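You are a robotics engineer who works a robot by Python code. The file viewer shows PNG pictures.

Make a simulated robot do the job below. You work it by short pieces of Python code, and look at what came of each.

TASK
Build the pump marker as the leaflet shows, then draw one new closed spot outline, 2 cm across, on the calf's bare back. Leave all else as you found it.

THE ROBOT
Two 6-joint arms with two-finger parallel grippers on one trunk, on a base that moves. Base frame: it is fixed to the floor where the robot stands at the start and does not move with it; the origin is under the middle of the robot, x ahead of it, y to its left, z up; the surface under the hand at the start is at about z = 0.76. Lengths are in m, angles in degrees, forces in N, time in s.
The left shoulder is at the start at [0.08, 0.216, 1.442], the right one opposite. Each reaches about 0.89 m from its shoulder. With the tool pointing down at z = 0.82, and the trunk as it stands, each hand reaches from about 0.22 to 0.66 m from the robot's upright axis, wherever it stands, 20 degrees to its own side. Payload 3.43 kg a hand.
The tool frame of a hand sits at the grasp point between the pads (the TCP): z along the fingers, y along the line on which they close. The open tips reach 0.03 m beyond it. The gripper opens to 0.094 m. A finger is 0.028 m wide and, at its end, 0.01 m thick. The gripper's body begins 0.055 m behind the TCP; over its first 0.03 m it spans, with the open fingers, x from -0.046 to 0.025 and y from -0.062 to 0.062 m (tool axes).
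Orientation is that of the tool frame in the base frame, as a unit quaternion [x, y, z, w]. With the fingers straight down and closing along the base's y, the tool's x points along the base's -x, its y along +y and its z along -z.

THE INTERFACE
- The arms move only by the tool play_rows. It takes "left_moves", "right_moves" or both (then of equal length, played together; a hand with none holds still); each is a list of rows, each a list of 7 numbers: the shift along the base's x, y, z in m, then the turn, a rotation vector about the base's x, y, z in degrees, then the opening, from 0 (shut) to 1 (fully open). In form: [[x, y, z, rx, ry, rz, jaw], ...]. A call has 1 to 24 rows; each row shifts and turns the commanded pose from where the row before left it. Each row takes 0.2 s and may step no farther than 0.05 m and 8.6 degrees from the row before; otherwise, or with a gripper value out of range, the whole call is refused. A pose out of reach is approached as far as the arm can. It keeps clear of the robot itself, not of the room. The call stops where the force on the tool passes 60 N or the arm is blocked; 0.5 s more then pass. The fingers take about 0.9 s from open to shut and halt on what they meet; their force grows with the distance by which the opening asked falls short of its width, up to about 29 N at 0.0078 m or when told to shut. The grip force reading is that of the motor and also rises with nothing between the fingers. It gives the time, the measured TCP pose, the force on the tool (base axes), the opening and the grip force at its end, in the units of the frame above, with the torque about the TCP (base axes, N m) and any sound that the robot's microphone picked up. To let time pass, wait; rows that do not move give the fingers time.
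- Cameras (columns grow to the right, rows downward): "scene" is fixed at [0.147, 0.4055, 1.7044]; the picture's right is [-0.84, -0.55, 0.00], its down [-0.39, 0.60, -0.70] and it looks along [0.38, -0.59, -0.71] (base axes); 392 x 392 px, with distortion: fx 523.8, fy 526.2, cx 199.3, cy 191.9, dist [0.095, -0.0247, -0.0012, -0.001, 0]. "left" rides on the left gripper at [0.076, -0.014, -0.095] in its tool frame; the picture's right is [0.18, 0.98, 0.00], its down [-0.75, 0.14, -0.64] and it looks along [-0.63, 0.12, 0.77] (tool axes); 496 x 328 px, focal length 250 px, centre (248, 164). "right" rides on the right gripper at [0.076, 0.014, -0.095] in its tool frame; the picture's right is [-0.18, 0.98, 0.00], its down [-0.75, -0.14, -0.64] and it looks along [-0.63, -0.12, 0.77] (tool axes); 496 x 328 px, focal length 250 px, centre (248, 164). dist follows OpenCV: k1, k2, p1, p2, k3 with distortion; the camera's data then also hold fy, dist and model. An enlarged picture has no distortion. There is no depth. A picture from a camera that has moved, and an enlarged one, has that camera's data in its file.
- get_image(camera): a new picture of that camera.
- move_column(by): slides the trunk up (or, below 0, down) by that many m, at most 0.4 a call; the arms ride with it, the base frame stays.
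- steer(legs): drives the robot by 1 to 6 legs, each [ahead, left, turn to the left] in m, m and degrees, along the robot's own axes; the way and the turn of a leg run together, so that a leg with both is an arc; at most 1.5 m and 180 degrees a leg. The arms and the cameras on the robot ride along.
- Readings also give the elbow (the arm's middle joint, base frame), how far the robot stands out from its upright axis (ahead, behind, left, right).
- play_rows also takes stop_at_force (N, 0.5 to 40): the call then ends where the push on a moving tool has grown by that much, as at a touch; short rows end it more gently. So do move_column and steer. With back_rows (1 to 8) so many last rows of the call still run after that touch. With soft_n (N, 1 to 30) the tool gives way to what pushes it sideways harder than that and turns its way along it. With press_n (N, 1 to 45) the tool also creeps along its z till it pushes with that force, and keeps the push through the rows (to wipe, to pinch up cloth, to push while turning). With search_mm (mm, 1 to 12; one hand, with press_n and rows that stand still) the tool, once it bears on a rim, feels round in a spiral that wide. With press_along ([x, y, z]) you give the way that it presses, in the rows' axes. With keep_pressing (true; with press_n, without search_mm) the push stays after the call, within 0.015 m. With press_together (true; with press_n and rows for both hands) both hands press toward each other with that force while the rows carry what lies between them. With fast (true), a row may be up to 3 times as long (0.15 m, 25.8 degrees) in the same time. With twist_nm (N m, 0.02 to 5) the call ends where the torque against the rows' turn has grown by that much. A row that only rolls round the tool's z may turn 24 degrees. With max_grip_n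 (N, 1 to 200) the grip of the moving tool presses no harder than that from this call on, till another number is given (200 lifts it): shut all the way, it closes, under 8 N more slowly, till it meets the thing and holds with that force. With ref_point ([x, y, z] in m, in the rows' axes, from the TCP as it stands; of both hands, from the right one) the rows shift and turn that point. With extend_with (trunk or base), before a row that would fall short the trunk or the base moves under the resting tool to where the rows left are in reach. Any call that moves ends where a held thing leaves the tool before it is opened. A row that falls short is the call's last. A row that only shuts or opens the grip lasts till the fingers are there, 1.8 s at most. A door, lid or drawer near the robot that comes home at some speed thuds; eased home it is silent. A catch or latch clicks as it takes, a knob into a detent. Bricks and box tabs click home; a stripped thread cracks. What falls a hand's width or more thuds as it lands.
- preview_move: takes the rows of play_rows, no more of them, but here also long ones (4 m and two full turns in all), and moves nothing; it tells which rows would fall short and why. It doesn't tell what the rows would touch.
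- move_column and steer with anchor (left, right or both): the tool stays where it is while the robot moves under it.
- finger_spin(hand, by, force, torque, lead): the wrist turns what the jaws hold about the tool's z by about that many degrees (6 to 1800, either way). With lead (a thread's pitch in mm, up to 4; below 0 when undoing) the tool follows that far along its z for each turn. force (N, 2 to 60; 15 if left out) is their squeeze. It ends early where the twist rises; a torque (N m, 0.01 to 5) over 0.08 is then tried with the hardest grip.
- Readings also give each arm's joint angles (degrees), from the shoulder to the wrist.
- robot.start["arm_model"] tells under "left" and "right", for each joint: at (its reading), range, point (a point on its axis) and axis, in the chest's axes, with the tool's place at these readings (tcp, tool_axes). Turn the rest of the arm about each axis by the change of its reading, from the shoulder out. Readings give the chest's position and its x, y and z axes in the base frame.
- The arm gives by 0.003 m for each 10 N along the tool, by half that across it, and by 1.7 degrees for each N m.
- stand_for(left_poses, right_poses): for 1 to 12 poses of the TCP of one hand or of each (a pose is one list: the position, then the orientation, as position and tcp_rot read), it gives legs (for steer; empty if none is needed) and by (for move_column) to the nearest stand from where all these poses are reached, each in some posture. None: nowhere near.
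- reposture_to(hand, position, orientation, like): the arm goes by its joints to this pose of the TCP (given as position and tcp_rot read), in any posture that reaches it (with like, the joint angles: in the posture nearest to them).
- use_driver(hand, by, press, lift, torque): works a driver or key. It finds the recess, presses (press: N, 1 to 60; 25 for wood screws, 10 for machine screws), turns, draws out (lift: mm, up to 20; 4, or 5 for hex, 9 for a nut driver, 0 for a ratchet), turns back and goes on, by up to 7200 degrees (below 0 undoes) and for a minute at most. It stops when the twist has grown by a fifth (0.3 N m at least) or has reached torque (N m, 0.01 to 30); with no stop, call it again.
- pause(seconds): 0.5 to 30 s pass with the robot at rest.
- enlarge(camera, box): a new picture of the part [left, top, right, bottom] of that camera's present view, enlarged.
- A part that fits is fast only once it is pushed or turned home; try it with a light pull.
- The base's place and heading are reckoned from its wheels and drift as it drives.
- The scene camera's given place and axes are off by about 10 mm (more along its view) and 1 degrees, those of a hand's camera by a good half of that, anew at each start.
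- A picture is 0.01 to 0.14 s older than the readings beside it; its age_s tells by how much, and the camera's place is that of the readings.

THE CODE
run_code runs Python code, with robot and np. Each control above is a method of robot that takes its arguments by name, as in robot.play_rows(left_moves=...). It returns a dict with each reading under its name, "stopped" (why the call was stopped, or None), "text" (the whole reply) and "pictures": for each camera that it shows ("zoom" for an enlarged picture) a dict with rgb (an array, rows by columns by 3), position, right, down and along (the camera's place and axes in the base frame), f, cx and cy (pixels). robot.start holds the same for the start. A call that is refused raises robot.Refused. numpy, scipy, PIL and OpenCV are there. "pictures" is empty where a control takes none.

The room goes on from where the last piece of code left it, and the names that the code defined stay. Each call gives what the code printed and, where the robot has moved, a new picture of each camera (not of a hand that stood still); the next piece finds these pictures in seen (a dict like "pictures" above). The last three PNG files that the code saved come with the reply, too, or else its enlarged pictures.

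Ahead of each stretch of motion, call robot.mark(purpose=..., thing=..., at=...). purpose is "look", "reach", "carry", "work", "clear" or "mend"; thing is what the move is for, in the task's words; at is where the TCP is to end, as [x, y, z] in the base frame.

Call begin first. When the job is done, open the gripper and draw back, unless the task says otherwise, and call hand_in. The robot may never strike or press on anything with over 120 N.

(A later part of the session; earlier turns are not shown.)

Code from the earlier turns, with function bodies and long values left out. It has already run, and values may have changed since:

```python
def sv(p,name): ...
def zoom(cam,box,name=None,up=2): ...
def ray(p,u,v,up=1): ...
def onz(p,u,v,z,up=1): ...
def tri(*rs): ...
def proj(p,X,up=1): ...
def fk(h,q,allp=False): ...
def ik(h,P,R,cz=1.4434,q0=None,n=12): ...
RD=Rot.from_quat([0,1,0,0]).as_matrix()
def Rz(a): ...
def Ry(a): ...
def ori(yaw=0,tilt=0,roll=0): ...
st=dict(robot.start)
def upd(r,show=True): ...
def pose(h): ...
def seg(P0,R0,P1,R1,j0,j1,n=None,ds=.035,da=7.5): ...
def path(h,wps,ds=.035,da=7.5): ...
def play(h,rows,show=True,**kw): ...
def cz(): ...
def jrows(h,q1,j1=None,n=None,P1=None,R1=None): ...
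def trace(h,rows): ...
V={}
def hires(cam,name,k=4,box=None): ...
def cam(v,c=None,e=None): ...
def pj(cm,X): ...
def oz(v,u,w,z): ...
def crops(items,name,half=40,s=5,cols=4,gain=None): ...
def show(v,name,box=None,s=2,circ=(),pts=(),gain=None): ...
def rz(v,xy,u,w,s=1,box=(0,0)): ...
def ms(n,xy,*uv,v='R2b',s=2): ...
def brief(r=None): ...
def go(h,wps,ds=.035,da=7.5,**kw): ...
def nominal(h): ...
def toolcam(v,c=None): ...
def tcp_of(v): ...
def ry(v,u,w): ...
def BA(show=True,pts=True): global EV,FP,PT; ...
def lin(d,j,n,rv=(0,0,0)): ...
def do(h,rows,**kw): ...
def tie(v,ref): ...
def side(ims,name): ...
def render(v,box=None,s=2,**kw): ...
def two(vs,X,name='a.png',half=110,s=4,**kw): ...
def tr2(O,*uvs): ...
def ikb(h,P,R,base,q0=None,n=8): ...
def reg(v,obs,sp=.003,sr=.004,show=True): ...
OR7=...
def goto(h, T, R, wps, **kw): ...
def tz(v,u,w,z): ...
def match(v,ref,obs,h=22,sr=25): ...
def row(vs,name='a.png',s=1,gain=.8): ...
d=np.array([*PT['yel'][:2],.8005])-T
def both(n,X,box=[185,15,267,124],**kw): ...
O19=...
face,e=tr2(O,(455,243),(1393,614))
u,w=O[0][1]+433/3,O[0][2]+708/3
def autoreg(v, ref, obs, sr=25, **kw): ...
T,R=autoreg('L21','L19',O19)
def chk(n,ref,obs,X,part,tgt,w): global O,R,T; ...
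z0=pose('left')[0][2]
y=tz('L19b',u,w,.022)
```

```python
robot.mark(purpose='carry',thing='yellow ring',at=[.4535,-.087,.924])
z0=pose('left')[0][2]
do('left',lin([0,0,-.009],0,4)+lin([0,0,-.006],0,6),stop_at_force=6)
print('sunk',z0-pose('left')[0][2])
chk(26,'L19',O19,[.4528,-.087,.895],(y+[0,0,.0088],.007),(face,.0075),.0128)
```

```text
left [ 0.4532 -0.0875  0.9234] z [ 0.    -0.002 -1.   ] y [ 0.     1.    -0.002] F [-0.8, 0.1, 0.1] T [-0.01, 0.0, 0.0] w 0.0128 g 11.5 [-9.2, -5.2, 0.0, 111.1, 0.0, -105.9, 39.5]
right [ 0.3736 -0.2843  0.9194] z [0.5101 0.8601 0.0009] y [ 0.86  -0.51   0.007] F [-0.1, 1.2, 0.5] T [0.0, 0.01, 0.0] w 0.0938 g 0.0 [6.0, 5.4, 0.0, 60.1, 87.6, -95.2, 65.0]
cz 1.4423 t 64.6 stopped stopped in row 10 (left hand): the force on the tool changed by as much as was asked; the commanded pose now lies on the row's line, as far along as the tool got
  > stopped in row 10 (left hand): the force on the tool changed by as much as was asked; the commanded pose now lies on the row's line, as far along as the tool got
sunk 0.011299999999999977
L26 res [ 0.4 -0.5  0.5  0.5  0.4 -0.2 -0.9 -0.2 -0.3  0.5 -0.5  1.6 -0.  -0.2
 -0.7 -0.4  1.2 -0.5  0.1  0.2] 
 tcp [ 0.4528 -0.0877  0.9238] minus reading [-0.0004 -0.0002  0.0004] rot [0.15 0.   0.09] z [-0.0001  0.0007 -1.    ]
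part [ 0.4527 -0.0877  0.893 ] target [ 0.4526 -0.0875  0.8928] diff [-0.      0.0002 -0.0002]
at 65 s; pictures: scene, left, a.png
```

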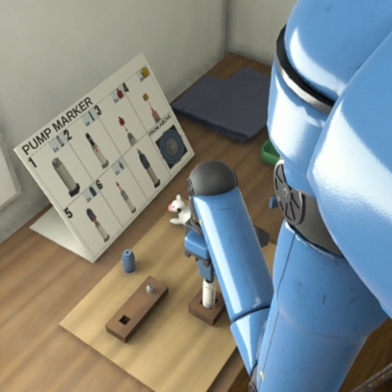

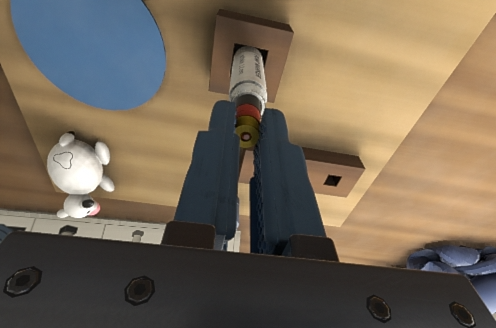

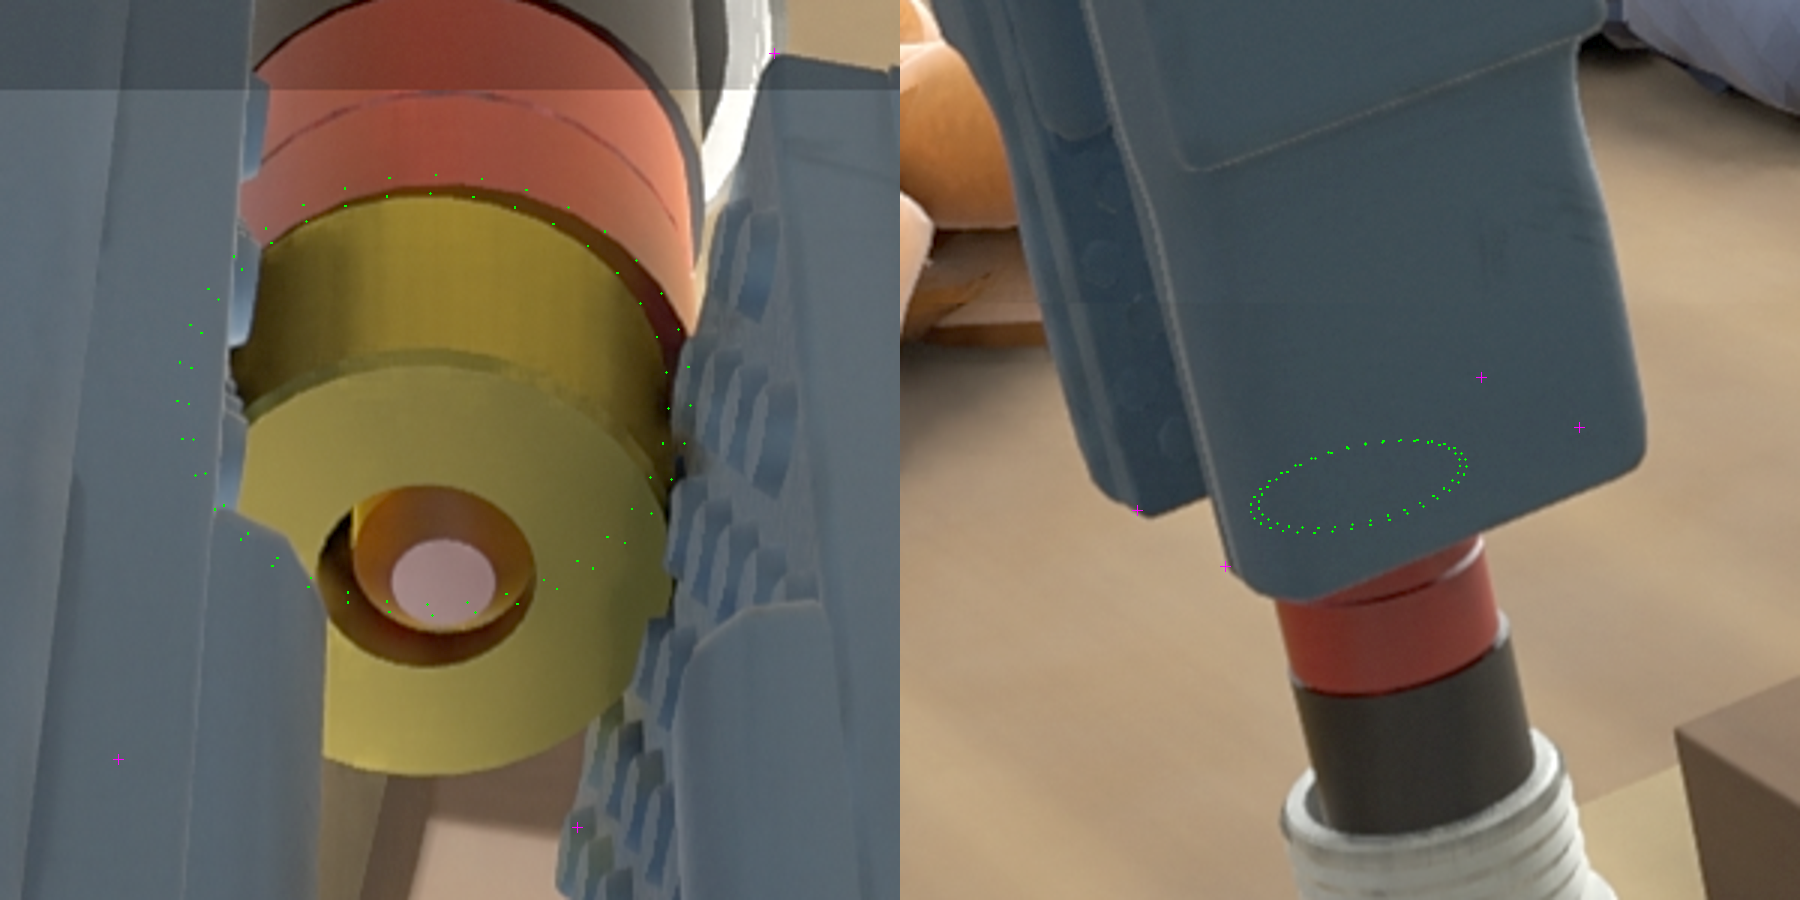

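```python
robot.mark(purpose='clear',thing='yellow ring',at=[.46,-.087,.946])
play('left',lin([0,0,0],.33,1)+lin([.006,0,.022],.5,2),False)
robot.mark(purpose='reach',thing='blue sleeve',at=[.651,-.075,.816])
T=T+[.006,0,.022]
goto('left',T,RD,[([.55,-.08,.93],RD,.5),([.635,-.0755,.878],RD,.5),([*PT['slv'][:2],.845],RD,.5,3)])
hires('left','L27'); sv(V['L27'],'a.png')
hires('right','R27'); hires('right','R27b',k=6,box=[185,30,433,139]); reg('R27',match('R27','R7',OR7)); tie('R27b','R27'); show('R27b','b.png',s=1.3)
```

```text
left [ 0.652  -0.0749  0.8462] z [-0.002 -0.002 -1.   ] y [-0.     1.    -0.002] F [0.4, -0.2, 0.6] T [-0.01, -0.03, 0.01] w 0.0468 g 0.0 [7.1, 22.4, 0.0, 61.5, 0.0, -84.0, 23.2]
right [ 0.3738 -0.2843  0.9193] z [0.5057 0.8627 0.0002] y [ 0.863 -0.506  0.008] F [-0.1, -0.4, 0.0] T [-0.01, 0.02, 0.0] w 0.0938 g 0.0 [6.0, 5.4, 0.0, 60.1, 87.6, -95.2, 65.0]
cz 1.4423 t 68.5 stopped None
R27 res [ 0.9 -1.5 -0.7  0.6  0.1 -0.5  0.8  2.6 -0.2  0.1 -0.1 -0.4 -0.3  1.
  0.3  0.2  0.8 -0.8 -0.5 -0.5 -0.  -0.1  0.1  1.1 -1.  -1.  -0.   0.
  0.2  0.2 -0.2  0.2] 
 tcp [ 0.3721 -0.285   0.9179] minus reading [-0.0017 -0.0007 -0.0014] rot [ 0.14  0.16 -0.17] z [0.5082 0.8612 0.001 ]
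at 68 s; pictures: scene, left, a.png, b.png
```

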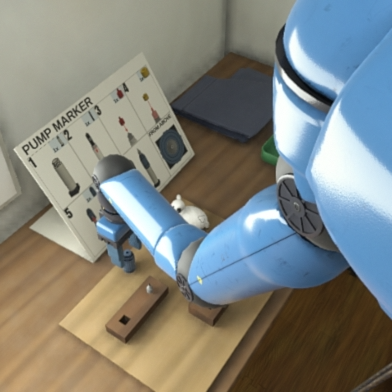

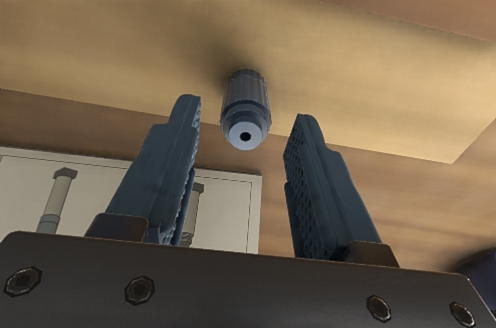

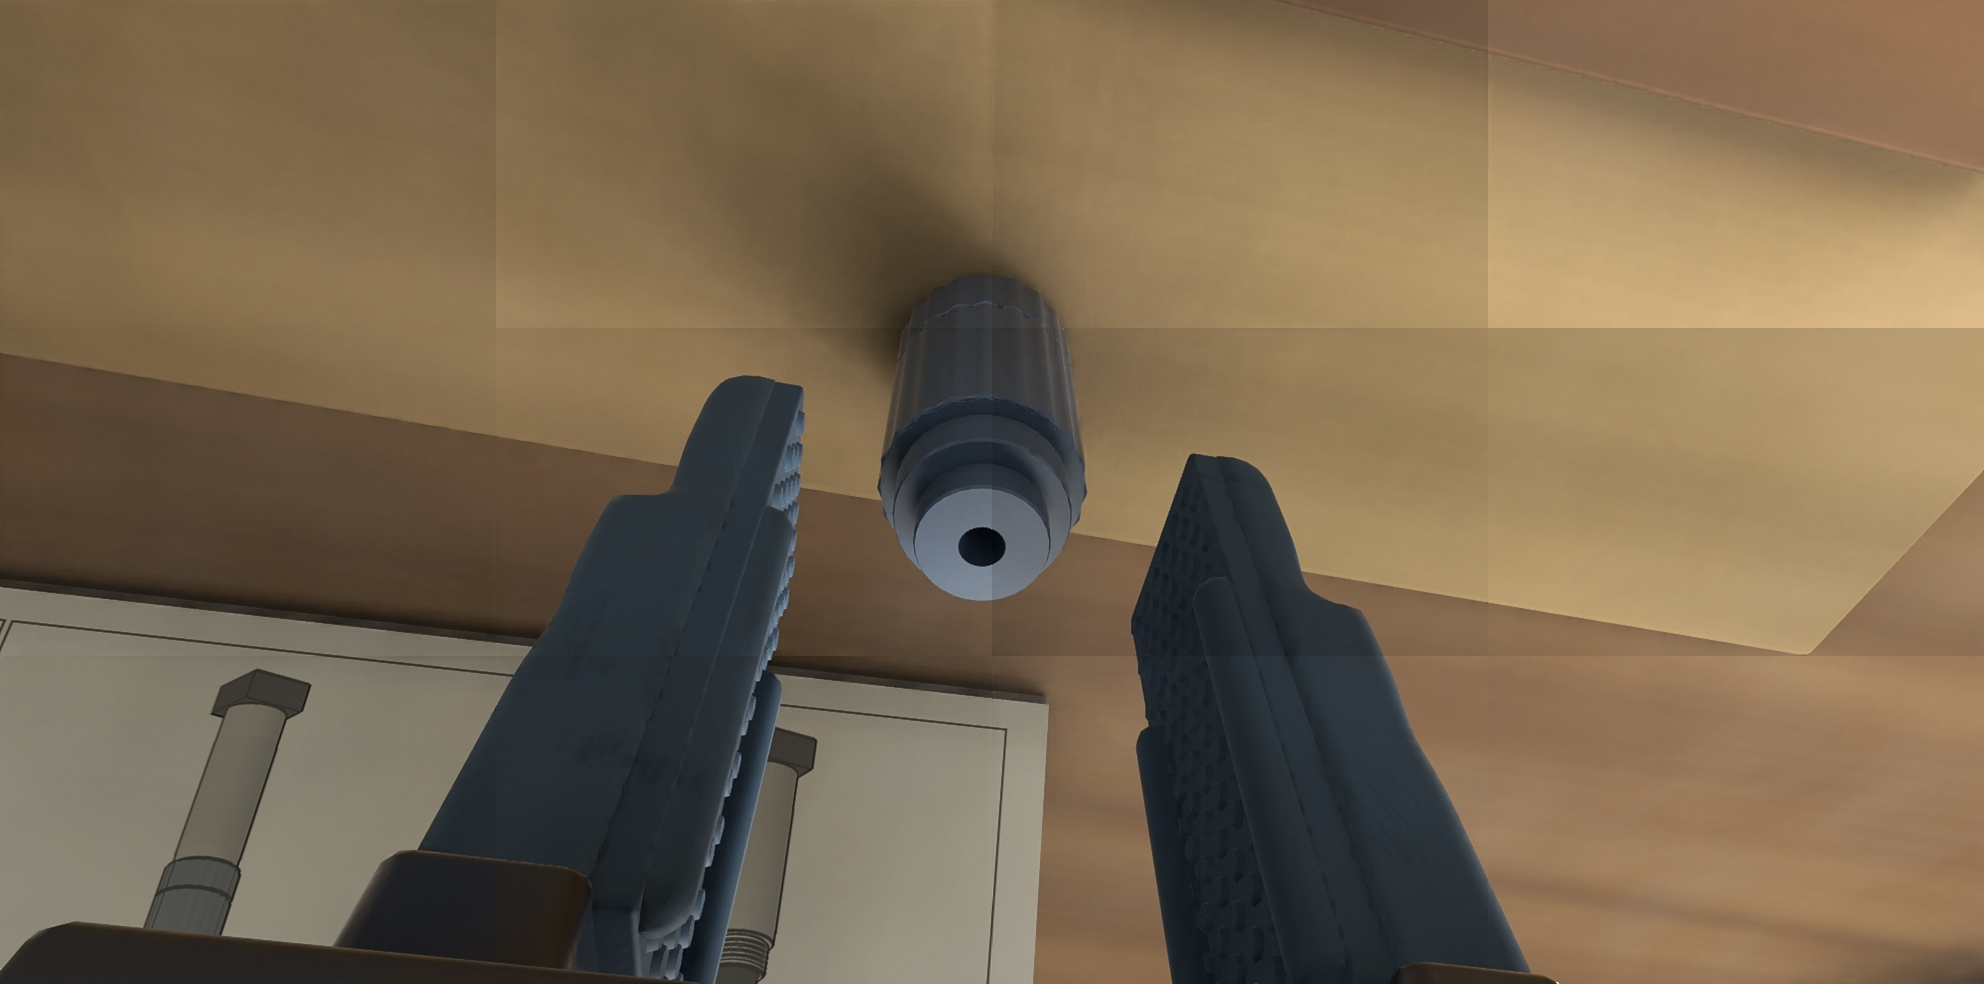

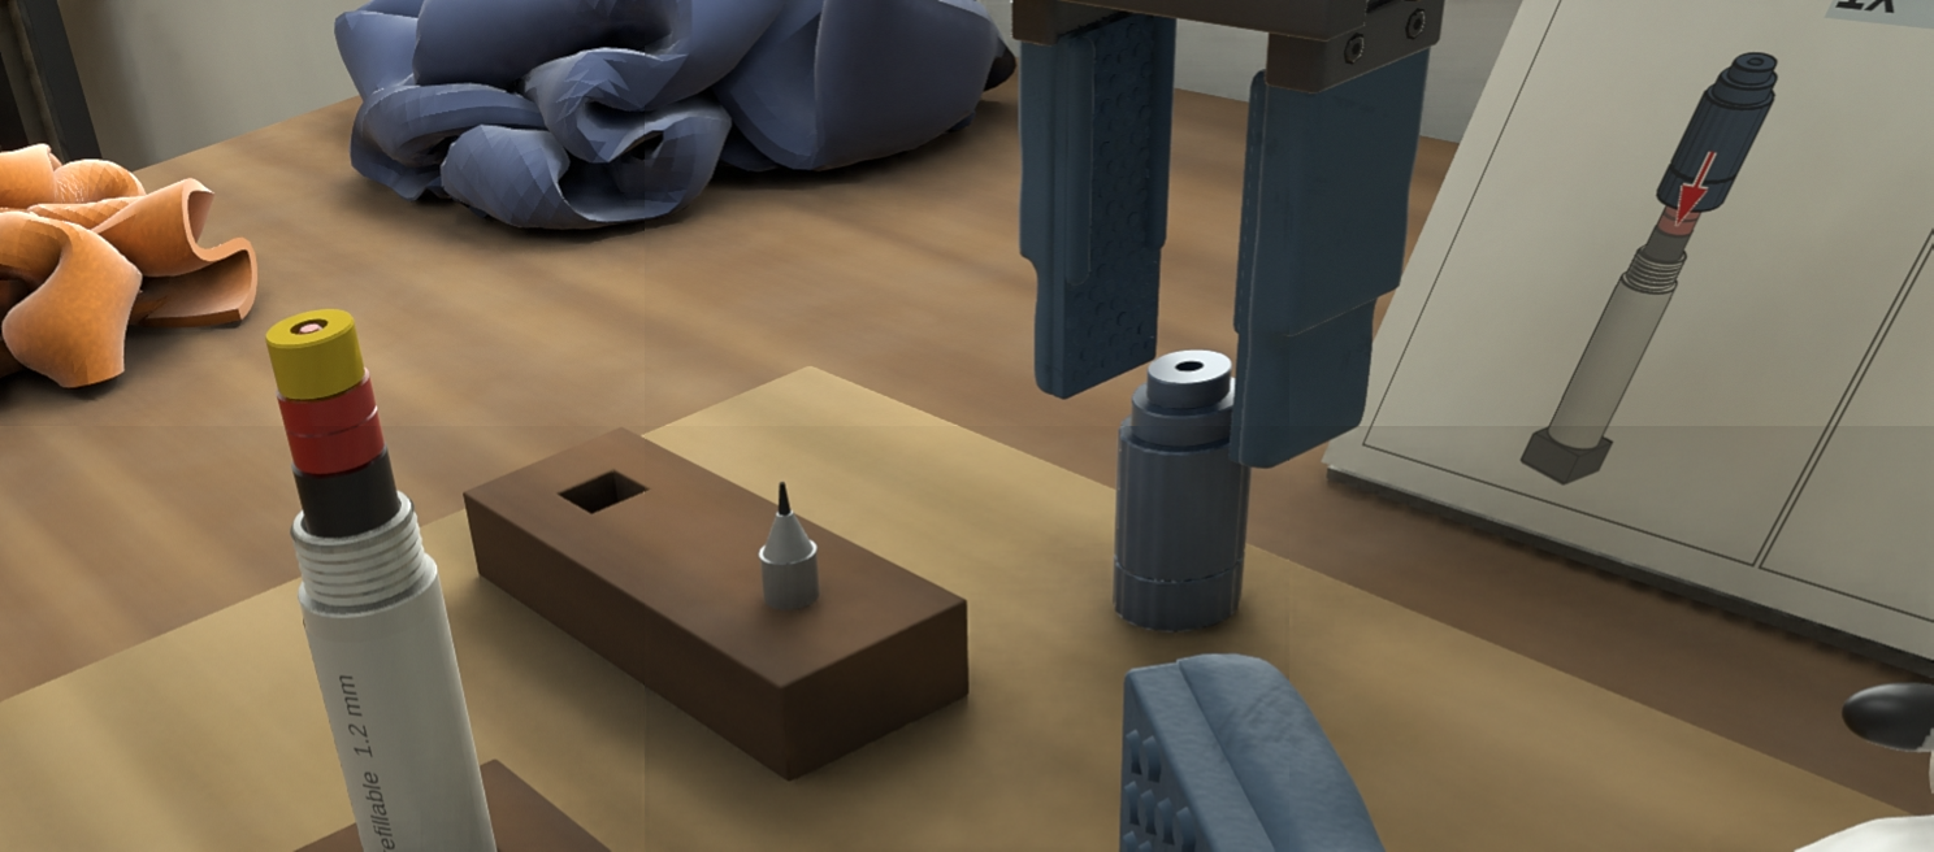

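```python
T,R=reg('L27',dict(slv=(982,546.5),mFL=(1808,655),lfL=(1007,729.5),d56=(8,620.5)),sr=.002)
d=np.array([*PT['slv'][:2],.816])-T; print(d); assert np.abs(d[:2]).max()<.003
do('left',lin(d+[-.0003,0,0],.42,3)+lin([0,0,0],.42,1)+lin([0,0,0],0,2),max_grip_n=25)
hires('left','L28'); TS=T+d; assert .024<st['left_width']<.03
robot.mark(purpose='carry',thing='blue sleeve',at=[.4535,-.0865,.918])
goto('left',TS,RD,[(TS+[-.01,0,.04],RD,0,2),([.56,-.08,.935],RD,0),([.50,-.084,.962],RD,0),([.4526,-.0866,.959],RD,0,3)])
HB=[205,40,287,149]
O=both(29,np.array([.4528,-.087,.906]))
```

```text
L27 res [   0.    -0.5    0.5    0.4 -149.8   -0.6    0.5   29.1] 
 tcp [ 0.6906 -0.0548  0.7936] minus reading [ 0.0386  0.0201 -0.0526] rot [10.55 -5.39 10.57] z [ 0.0743  0.1881 -0.9793]
[-0.0401 -0.0203  0.0224]
Traceback (most recent call last):
  File "code49", line 2, in <module>
    d=np.array([*PT['slv'][:2],.816])-T; print(d); assert np.abs(d[:2]).max()<.003
                                                          ^^^^^^^^^^^^^^^^^^^^^^^^
AssertionError
at 68 s; pictures: none, as the robot has not moved
```

```python
T,R=reg('L27',dict(slv=(982,546.5),mFL=(1808,655),lfL=(1007,729.5),d67=(8,620.5)),sr=.002)
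d=np.array([*PT['slv'][:2],.816])-T; print(d); assert np.abs(d[:2]).max()<.003 and -.033<d[2]<-.027
do('left',lin(d+[-.0003,0,0],.42,3)+lin([0,0,0],.42,1)+lin([0,0,0],0,2),max_grip_n=25)
hires('left','L28'); TS=T+d; assert .024<st['left_width']<.03
robot.mark(purpose='carry',thing='blue sleeve',at=[.4535,-.0865,.918])
goto('left',TS,RD,[(TS+[-.01,0,.04],RD,0,2),([.56,-.08,.935],RD,0),([.50,-.084,.962],RD,0),([.4526,-.0866,.959],RD,0,3)])
HB=[205,40,287,149]
O=both(29,np.array([.4528,-.087,.906]))
```

```text
L27 res [ 0.2  0.   0.4  0.5 -1.6 -1.9  0.2  0.4] 
 tcp [ 0.651  -0.0751  0.8458] minus reading [-0.001  -0.0002 -0.0004] rot [0.2  0.03 0.19] z [-0.0026  0.0015 -1.    ]
[-0.0006 -0.     -0.0298]
left [ 0.6521 -0.0749  0.8157] z [-0.002  0.    -1.   ] y [0. 1. 0.] F [-0.9, 0.0, 0.7] T [-0.03, 0.01, -0.02] w 0.0261 g 22.6 [7.0, 24.2, 0.0, 53.1, 0.0, -77.4, 23.2]
right [ 0.3735 -0.2844  0.9193] z [ 0.5095  0.8605 -0.0003] y [ 0.86  -0.509  0.006] F [0.4, -0.2, 0.4] T [0.01, 0.04, 0.03] w 0.0938 g 0.0 [6.0, 5.4, 0.0, 60.1, 87.6, -95.2, 65.0]
cz 1.4423 t 70.7 stopped None
left [ 0.4512 -0.0849  0.9561] z [ 0.002 -0.002 -1.   ] y [ 0.     1.    -0.002] F [-0.8, 1.1, 0.4] T [-0.01, -0.02, 0.04] w 0.0261 g 22.4 [-9.2, -4.6, 0.0, 116.4, -0.1, -111.8, 39.5]
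right [ 0.3733 -0.2842  0.9195] z [ 0.5074  0.8617 -0.0018] y [ 0.862 -0.507  0.009] F [-0.8, 0.6, -0.4] T [-0.03, 0.02, 0.01] w 0.0938 g 0.2 [6.0, 5.4, 0.0, 60.1, 87.6, -95.2, 65.0]
cz 1.4428 t 73.4 stopped None
at 73 s; pictures: scene, left, b.png, a.png
```

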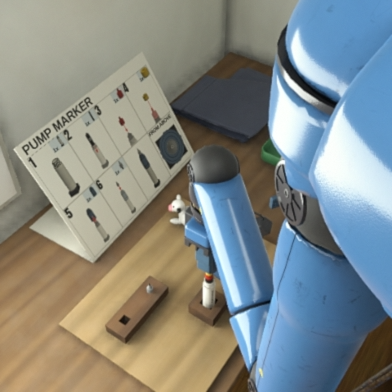

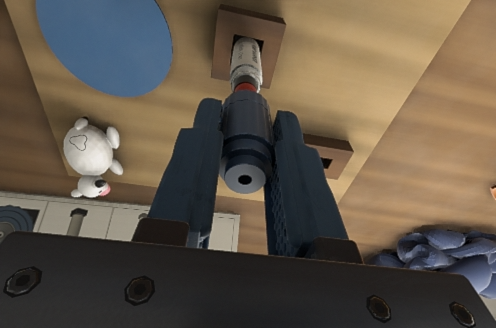

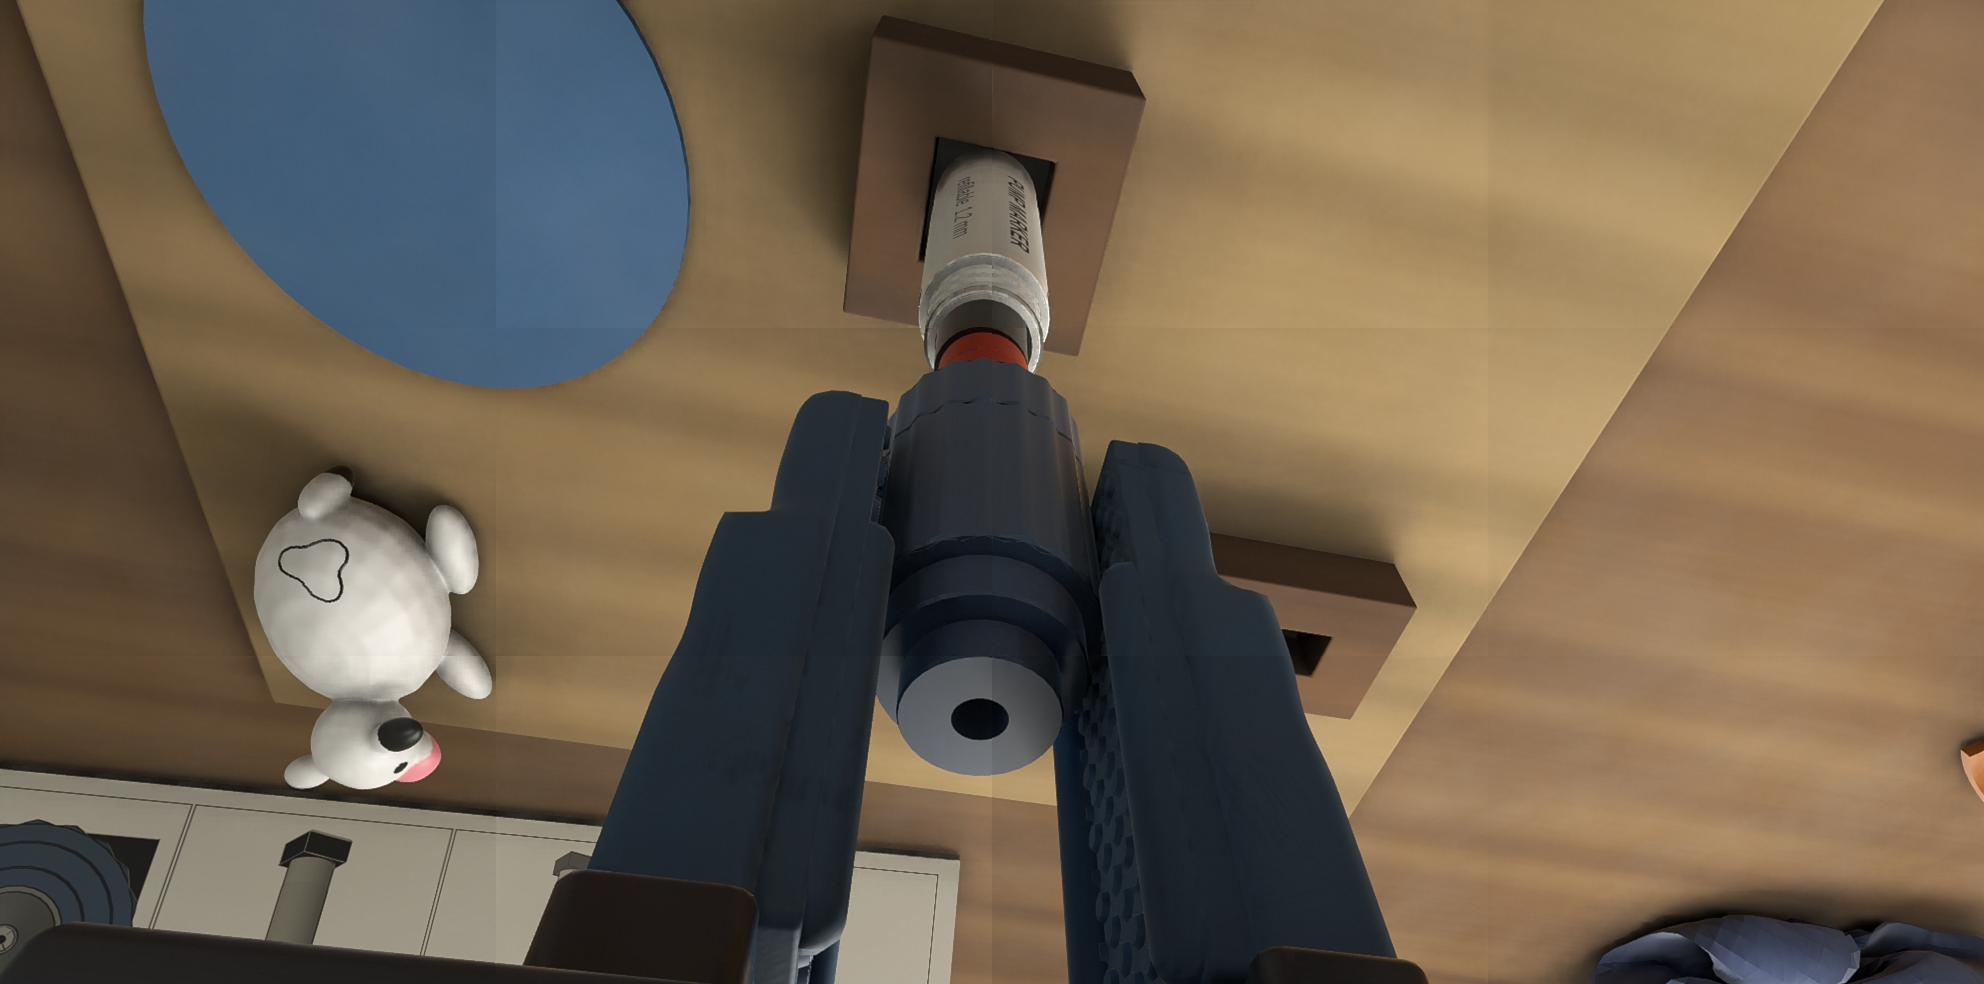

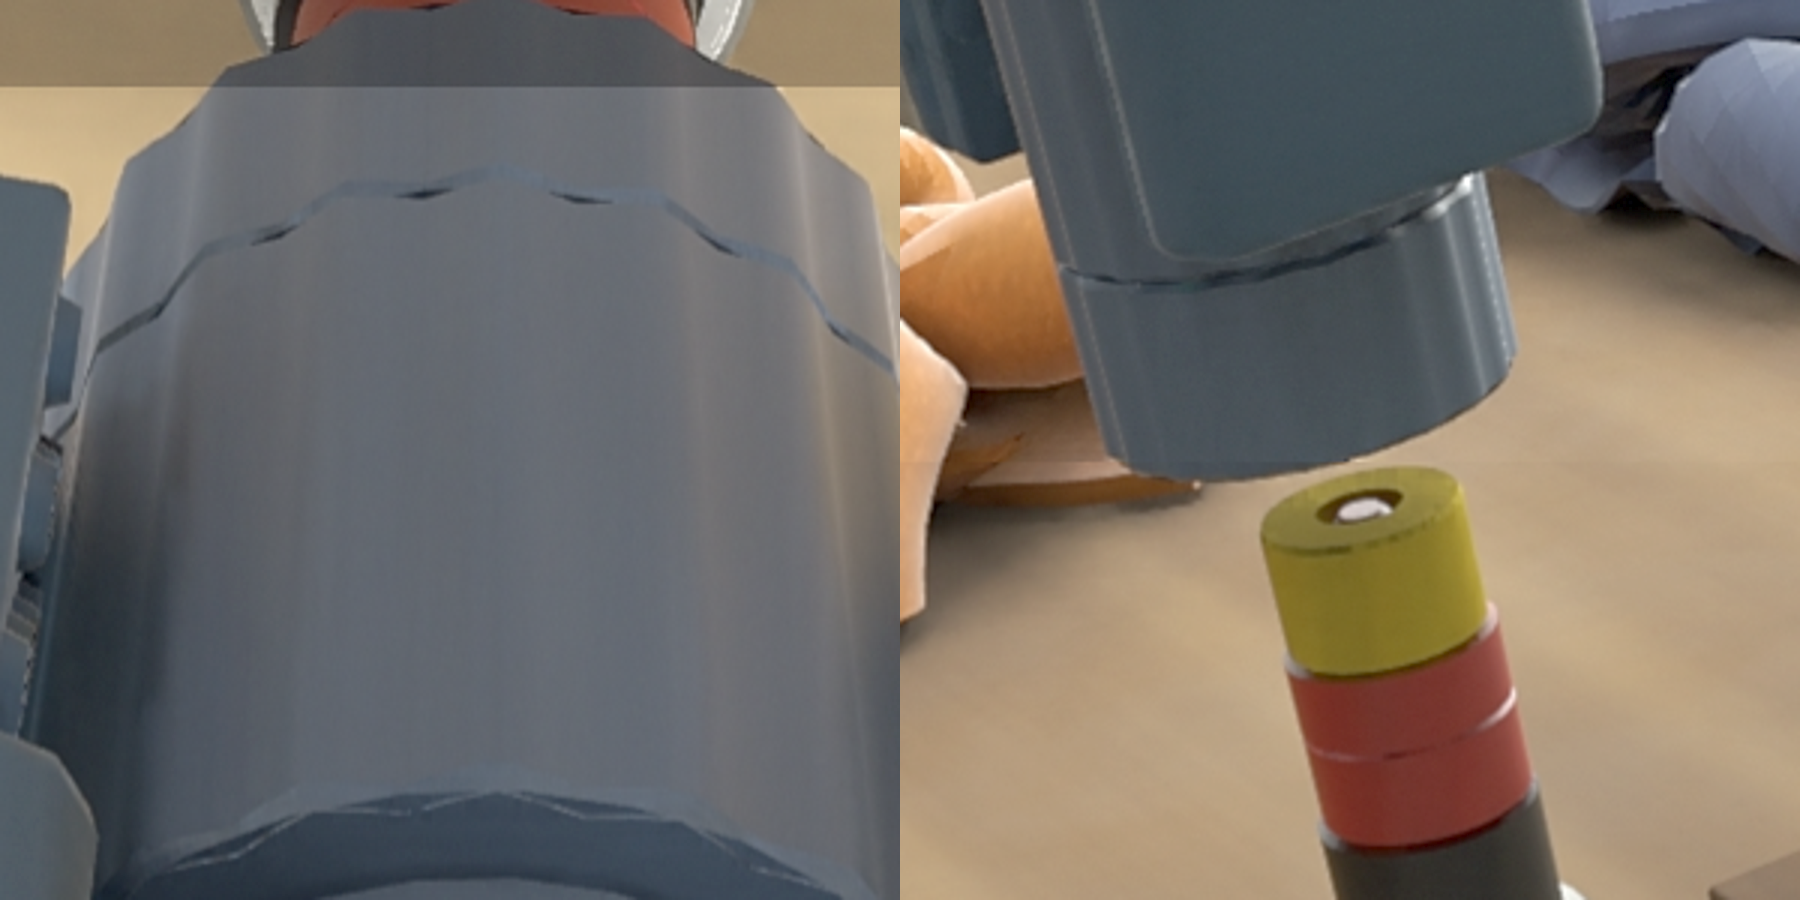

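```python
O29=dict(Ht=(843,311),Et=(1078,356),Ft=(1146,99),Fb=(1132,71),Bt=(1417,607),Bb=(1393,563),Ct=(1350,719),d67=(453.5,829),d78=(193,804.5),lfL=(938,874))
T,R=reg('L29',O29); tie('L29b','L29')
sl=tz('L29',980,719,-.0087); print('sleeve top in tool',sl)
slb=sl+[0,0,.0557]; print(T+R@slb)
NK=np.array([.4528,-.0866,.8712])
two(['L29b','R29b'],[.4528,-.087,.888],half=190,s=2.5,gain=.7,circ=[(T+R@slb,.0138),(NK,.0085),(NK-[0,0,.012],.012)])
```

```text
L29 res [ 0.4 -1.  -0.5  0.3  0.3 -0.3 -0.9  0.9 -0.2  0.1  0.5  0.7  0.7 -0.3
  0.1 -0.3 -0.2  0.3 -0.1 -0.5] 
 tcp [ 0.4508 -0.086   0.9571] minus reading [-0.0004 -0.0011  0.001 ] rot [ 0.13 -0.05  0.11] z [ 0.0028  0.0003 -1.    ]
sleeve top in tool [-0.0001  0.     -0.0087]
[ 0.451  -0.086   0.9101]
at 73 s; pictures: a.png
```

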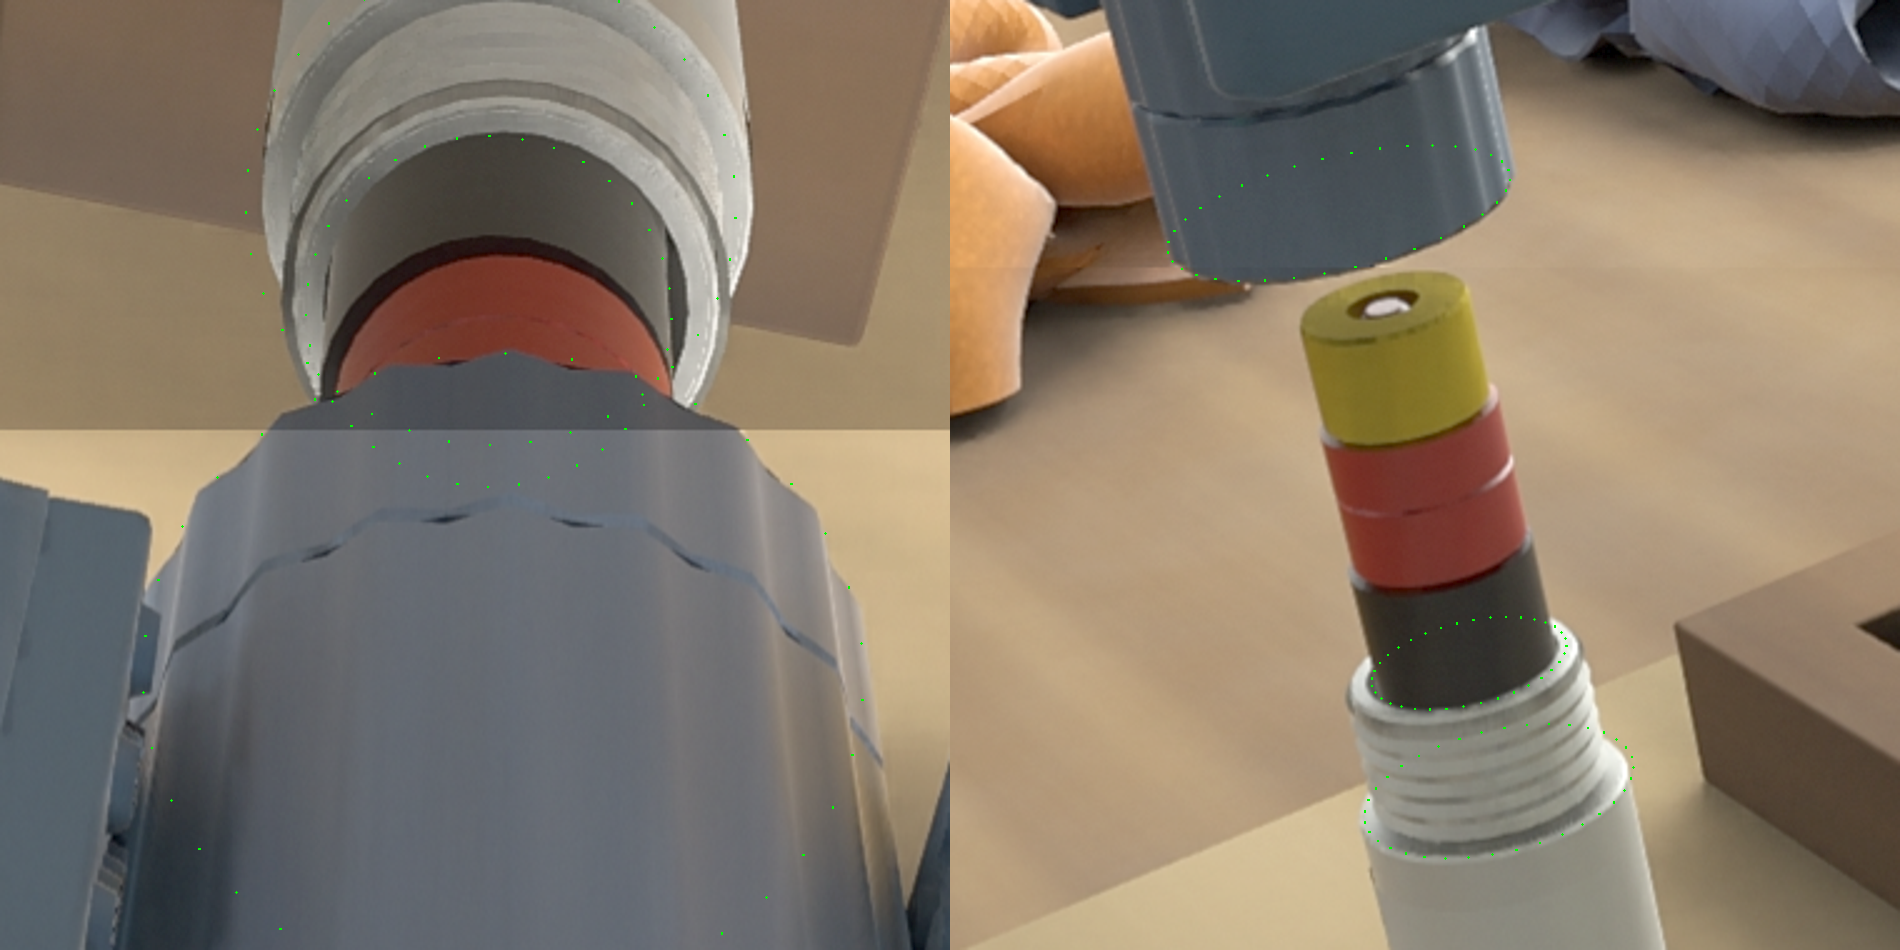

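```python
NK=np.array([.4527,-.0858,.8712])
do('left',lin([.0014,0,-.005],0,1)+lin([0,0,-.030],0,6),stop_at_force=3)
chk(30,'L19',O19,[.4528,-.087,.874],(slb,.0138),(NK,.01025),.0261)
```

```text
left [ 0.4556 -0.0843  0.9277] z [ 0.002 -0.002 -1.   ] y [ 0.     1.    -0.002] F [0.4, 0.7, -0.7] T [-0.01, 0.0, -0.01] w 0.0261 g 22.2 [-8.9, -5.2, 0.0, 111.6, -0.1, -106.3, 39.1]
right [ 0.3741 -0.2844  0.9192] z [ 0.5085  0.8611 -0.001 ] y [ 0.861 -0.508  0.008] F [0.5, -0.5, -0.7] T [-0.02, -0.02, 0.01] w 0.0938 g 0.1 [6.0, 5.4, 0.0, 60.1, 87.6, -95.2, 65.0]
cz 1.4422 t 75.5 stopped stopped in row 7 (left hand): the force on the tool changed by as much as was asked; the commanded pose now lies on the row's line, as far along as the tool got
  > stopped in row 7 (left hand): the force on the tool changed by as much as was asked; the commanded pose now lies on the row's line, as far along as the tool got
L30 res [ 0.3 -0.6  0.4  0.7  0.5 -0.1 -1.1 -0.4 -0.2 -0.  -0.6  1.1  0.2 -0.1
  0.2  0.2] 
 tcp [ 0.4548 -0.0862  0.9266] minus reading [-0.0008 -0.0019 -0.0011] rot [0.14 0.02 0.09] z [ 0.0016  0.0004 -1.    ]
part [ 0.4549 -0.0862  0.8796] target [ 0.4527 -0.0858  0.8712] diff [-0.0022  0.0004 -0.0084]
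at 75 s; pictures: scene, right, left, a.png
```

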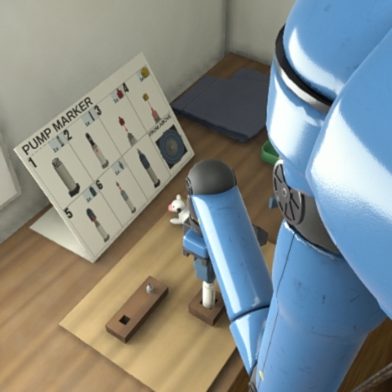

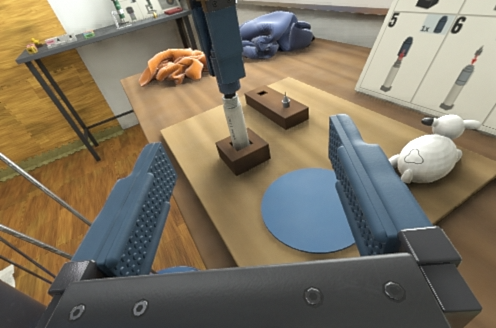

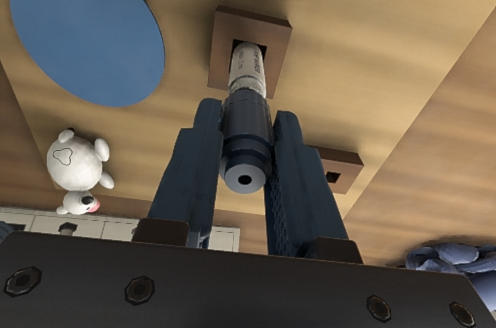

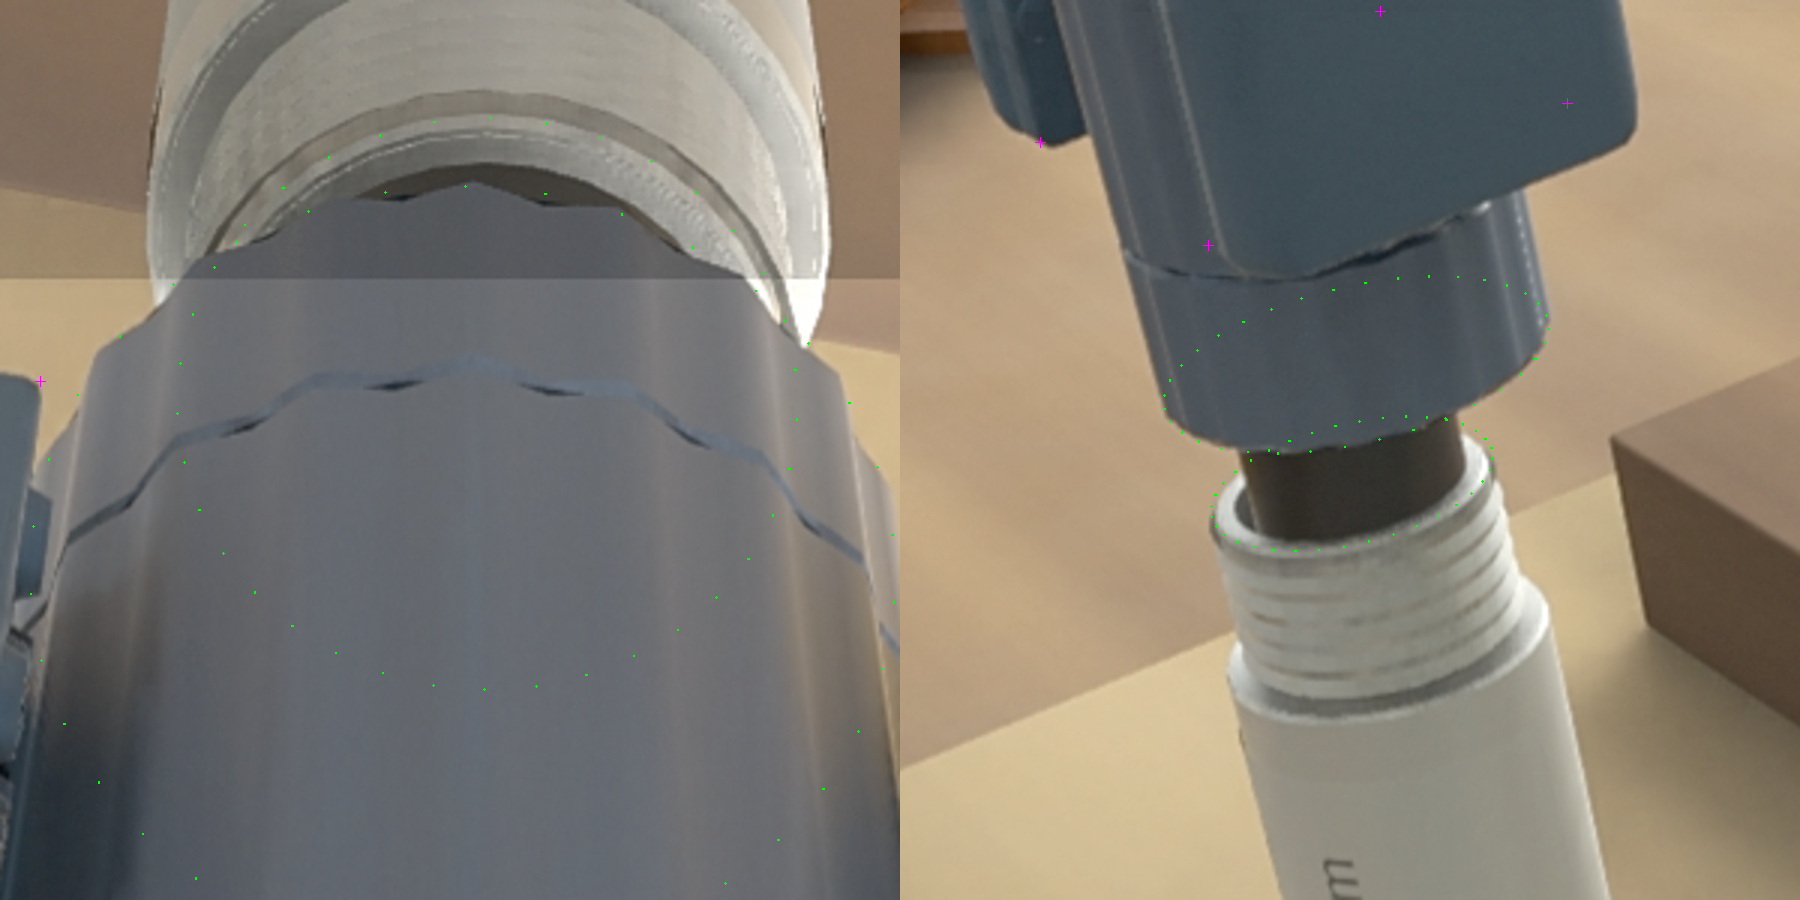

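```python
do('left',lin([-.0017,.0004,-.001],0,1)+lin([0,0,-.0045],0,2),stop_at_force=3)
chk(31,'L19',O19,[.4528,-.087,.871],(slb,.0138),(NK,.01025),.0261)
```

```text
left [ 0.4521 -0.0853  0.9219] z [ 0.002 -0.002 -1.   ] y [ 0.     1.    -0.002] F [0.6, 0.0, -0.1] T [-0.03, 0.0, 0.04] w 0.0261 g 22.4 [-9.1, -5.6, 0.0, 111.1, -0.1, -105.4, 39.4]
right [ 0.3736 -0.2843  0.9193] z [ 0.5063  0.8623 -0.0011] y [ 0.862 -0.506  0.008] F [-0.4, 0.2, -0.3] T [0.03, -0.02, -0.03] w 0.0938 g 0.1 [6.0, 5.4, 0.0, 60.1, 87.6, -95.2, 65.0]
cz 1.4417 t 76.4 stopped None
L31 res [ 0.3 -0.3  0.1  0.9  0.3 -0.4 -0.5 -0.3 -0.2 -0.  -0.2  0.9 -0.1 -0.2
 -0.4 -0.3  0.5  0.5] 
 tcp [ 0.4521 -0.0864  0.9219] minus reading [ 0.     -0.0011  0.    ] rot [ 0.13 -0.07  0.07] z [ 0.0032  0.0004 -1.    ]
part [ 0.4524 -0.0864  0.8749] target [ 0.4527 -0.0858  0.8712] diff [ 0.0003  0.0006 -0.0037]
at 76 s; pictures: scene, left, a.png
```

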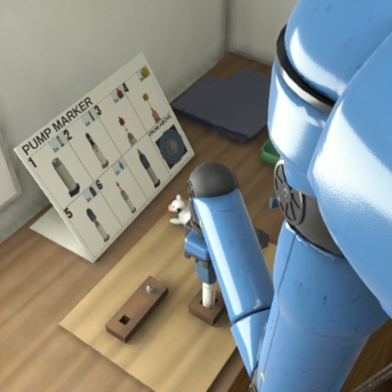

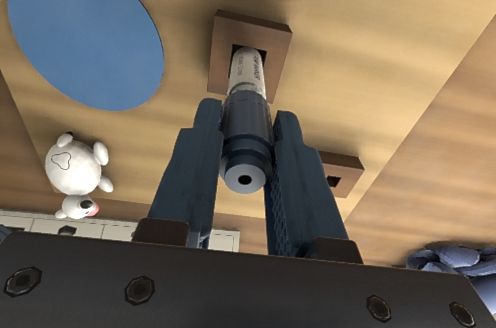

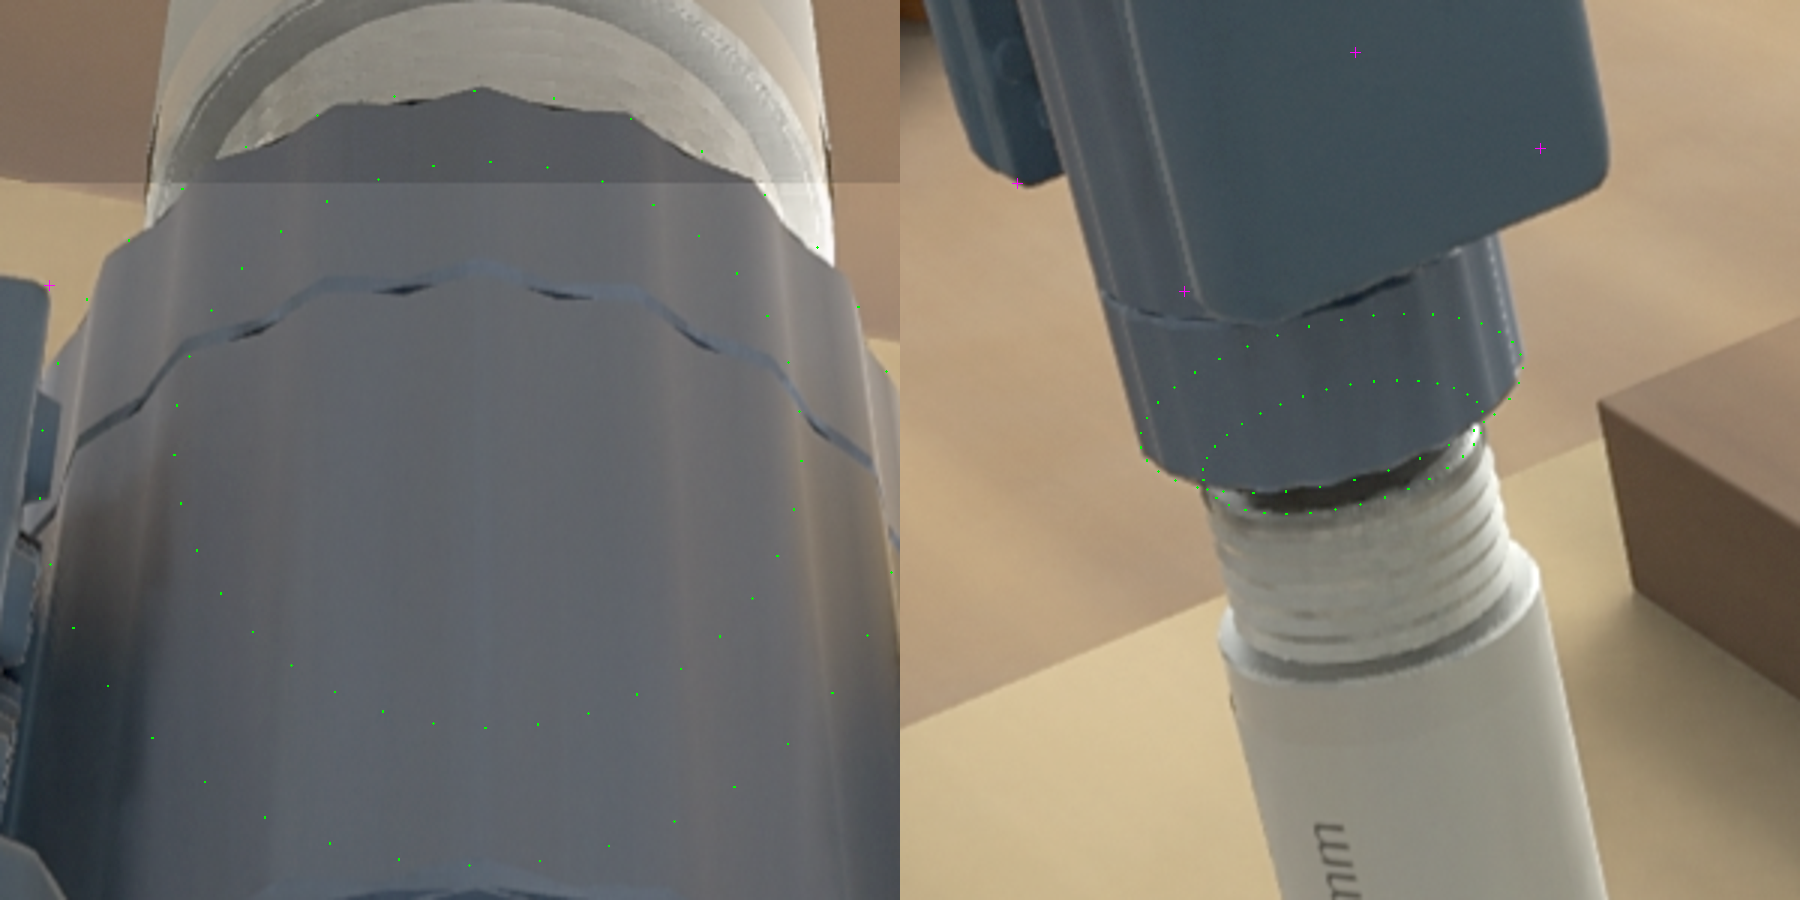

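```python
do('left',lin([0.0001,.0003,-.002],0,1)+lin([0,0,-.018],0,12),stop_at_force=5)
chk(32,'L19',O19,[.4528,-.087,.867],(slb,.0138),(NK-[0,0,.012],.012),.0261)
```

```text
left [ 0.4528 -0.0856  0.9143] z [ 0.    -0.002 -1.   ] y [ 0.     1.    -0.002] F [0.1, 0.4, 0.7] T [-0.07, 0.04, 0.02] w 0.0261 g 23.0 [-9.0, -5.8, 0.0, 109.7, 0.0, -103.8, 39.3]
right [ 0.3737 -0.2843  0.9194] z [ 0.5074  0.8617 -0.0004] y [ 0.862 -0.507  0.006] F [0.1, -0.1, -0.7] T [0.02, -0.01, -0.03] w 0.0938 g 0.0 [6.0, 5.4, 0.0, 60.1, 87.6, -95.2, 65.0]
cz 1.4417 t 78.8 stopped stopped in row 9 (left hand): the force on the tool changed by as much as was asked; the commanded pose now lies on the row's line, as far along as the tool got
  > stopped in row 9 (left hand): the force on the tool changed by as much as was asked; the commanded pose now lies on the row's line, as far along as the tool got
L32 res [ 0.5 -0.4 -0.3  0.  -0.5 -0.1 -0.1  1.5  0.1 -0.4 -0.4 -0.3  0.4  0.4] 
 tcp [ 0.4523 -0.0856  0.913 ] minus reading [-0.0005 -0.     -0.0013] rot [0.13 0.01 0.1 ] z [-0.0003  0.0003 -1.    ]
part [ 0.4523 -0.0856  0.866 ] target [ 0.4527 -0.0858  0.8592] diff [ 0.0004 -0.0002 -0.0068]
at 79 s; pictures: scene, left, a.png
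```

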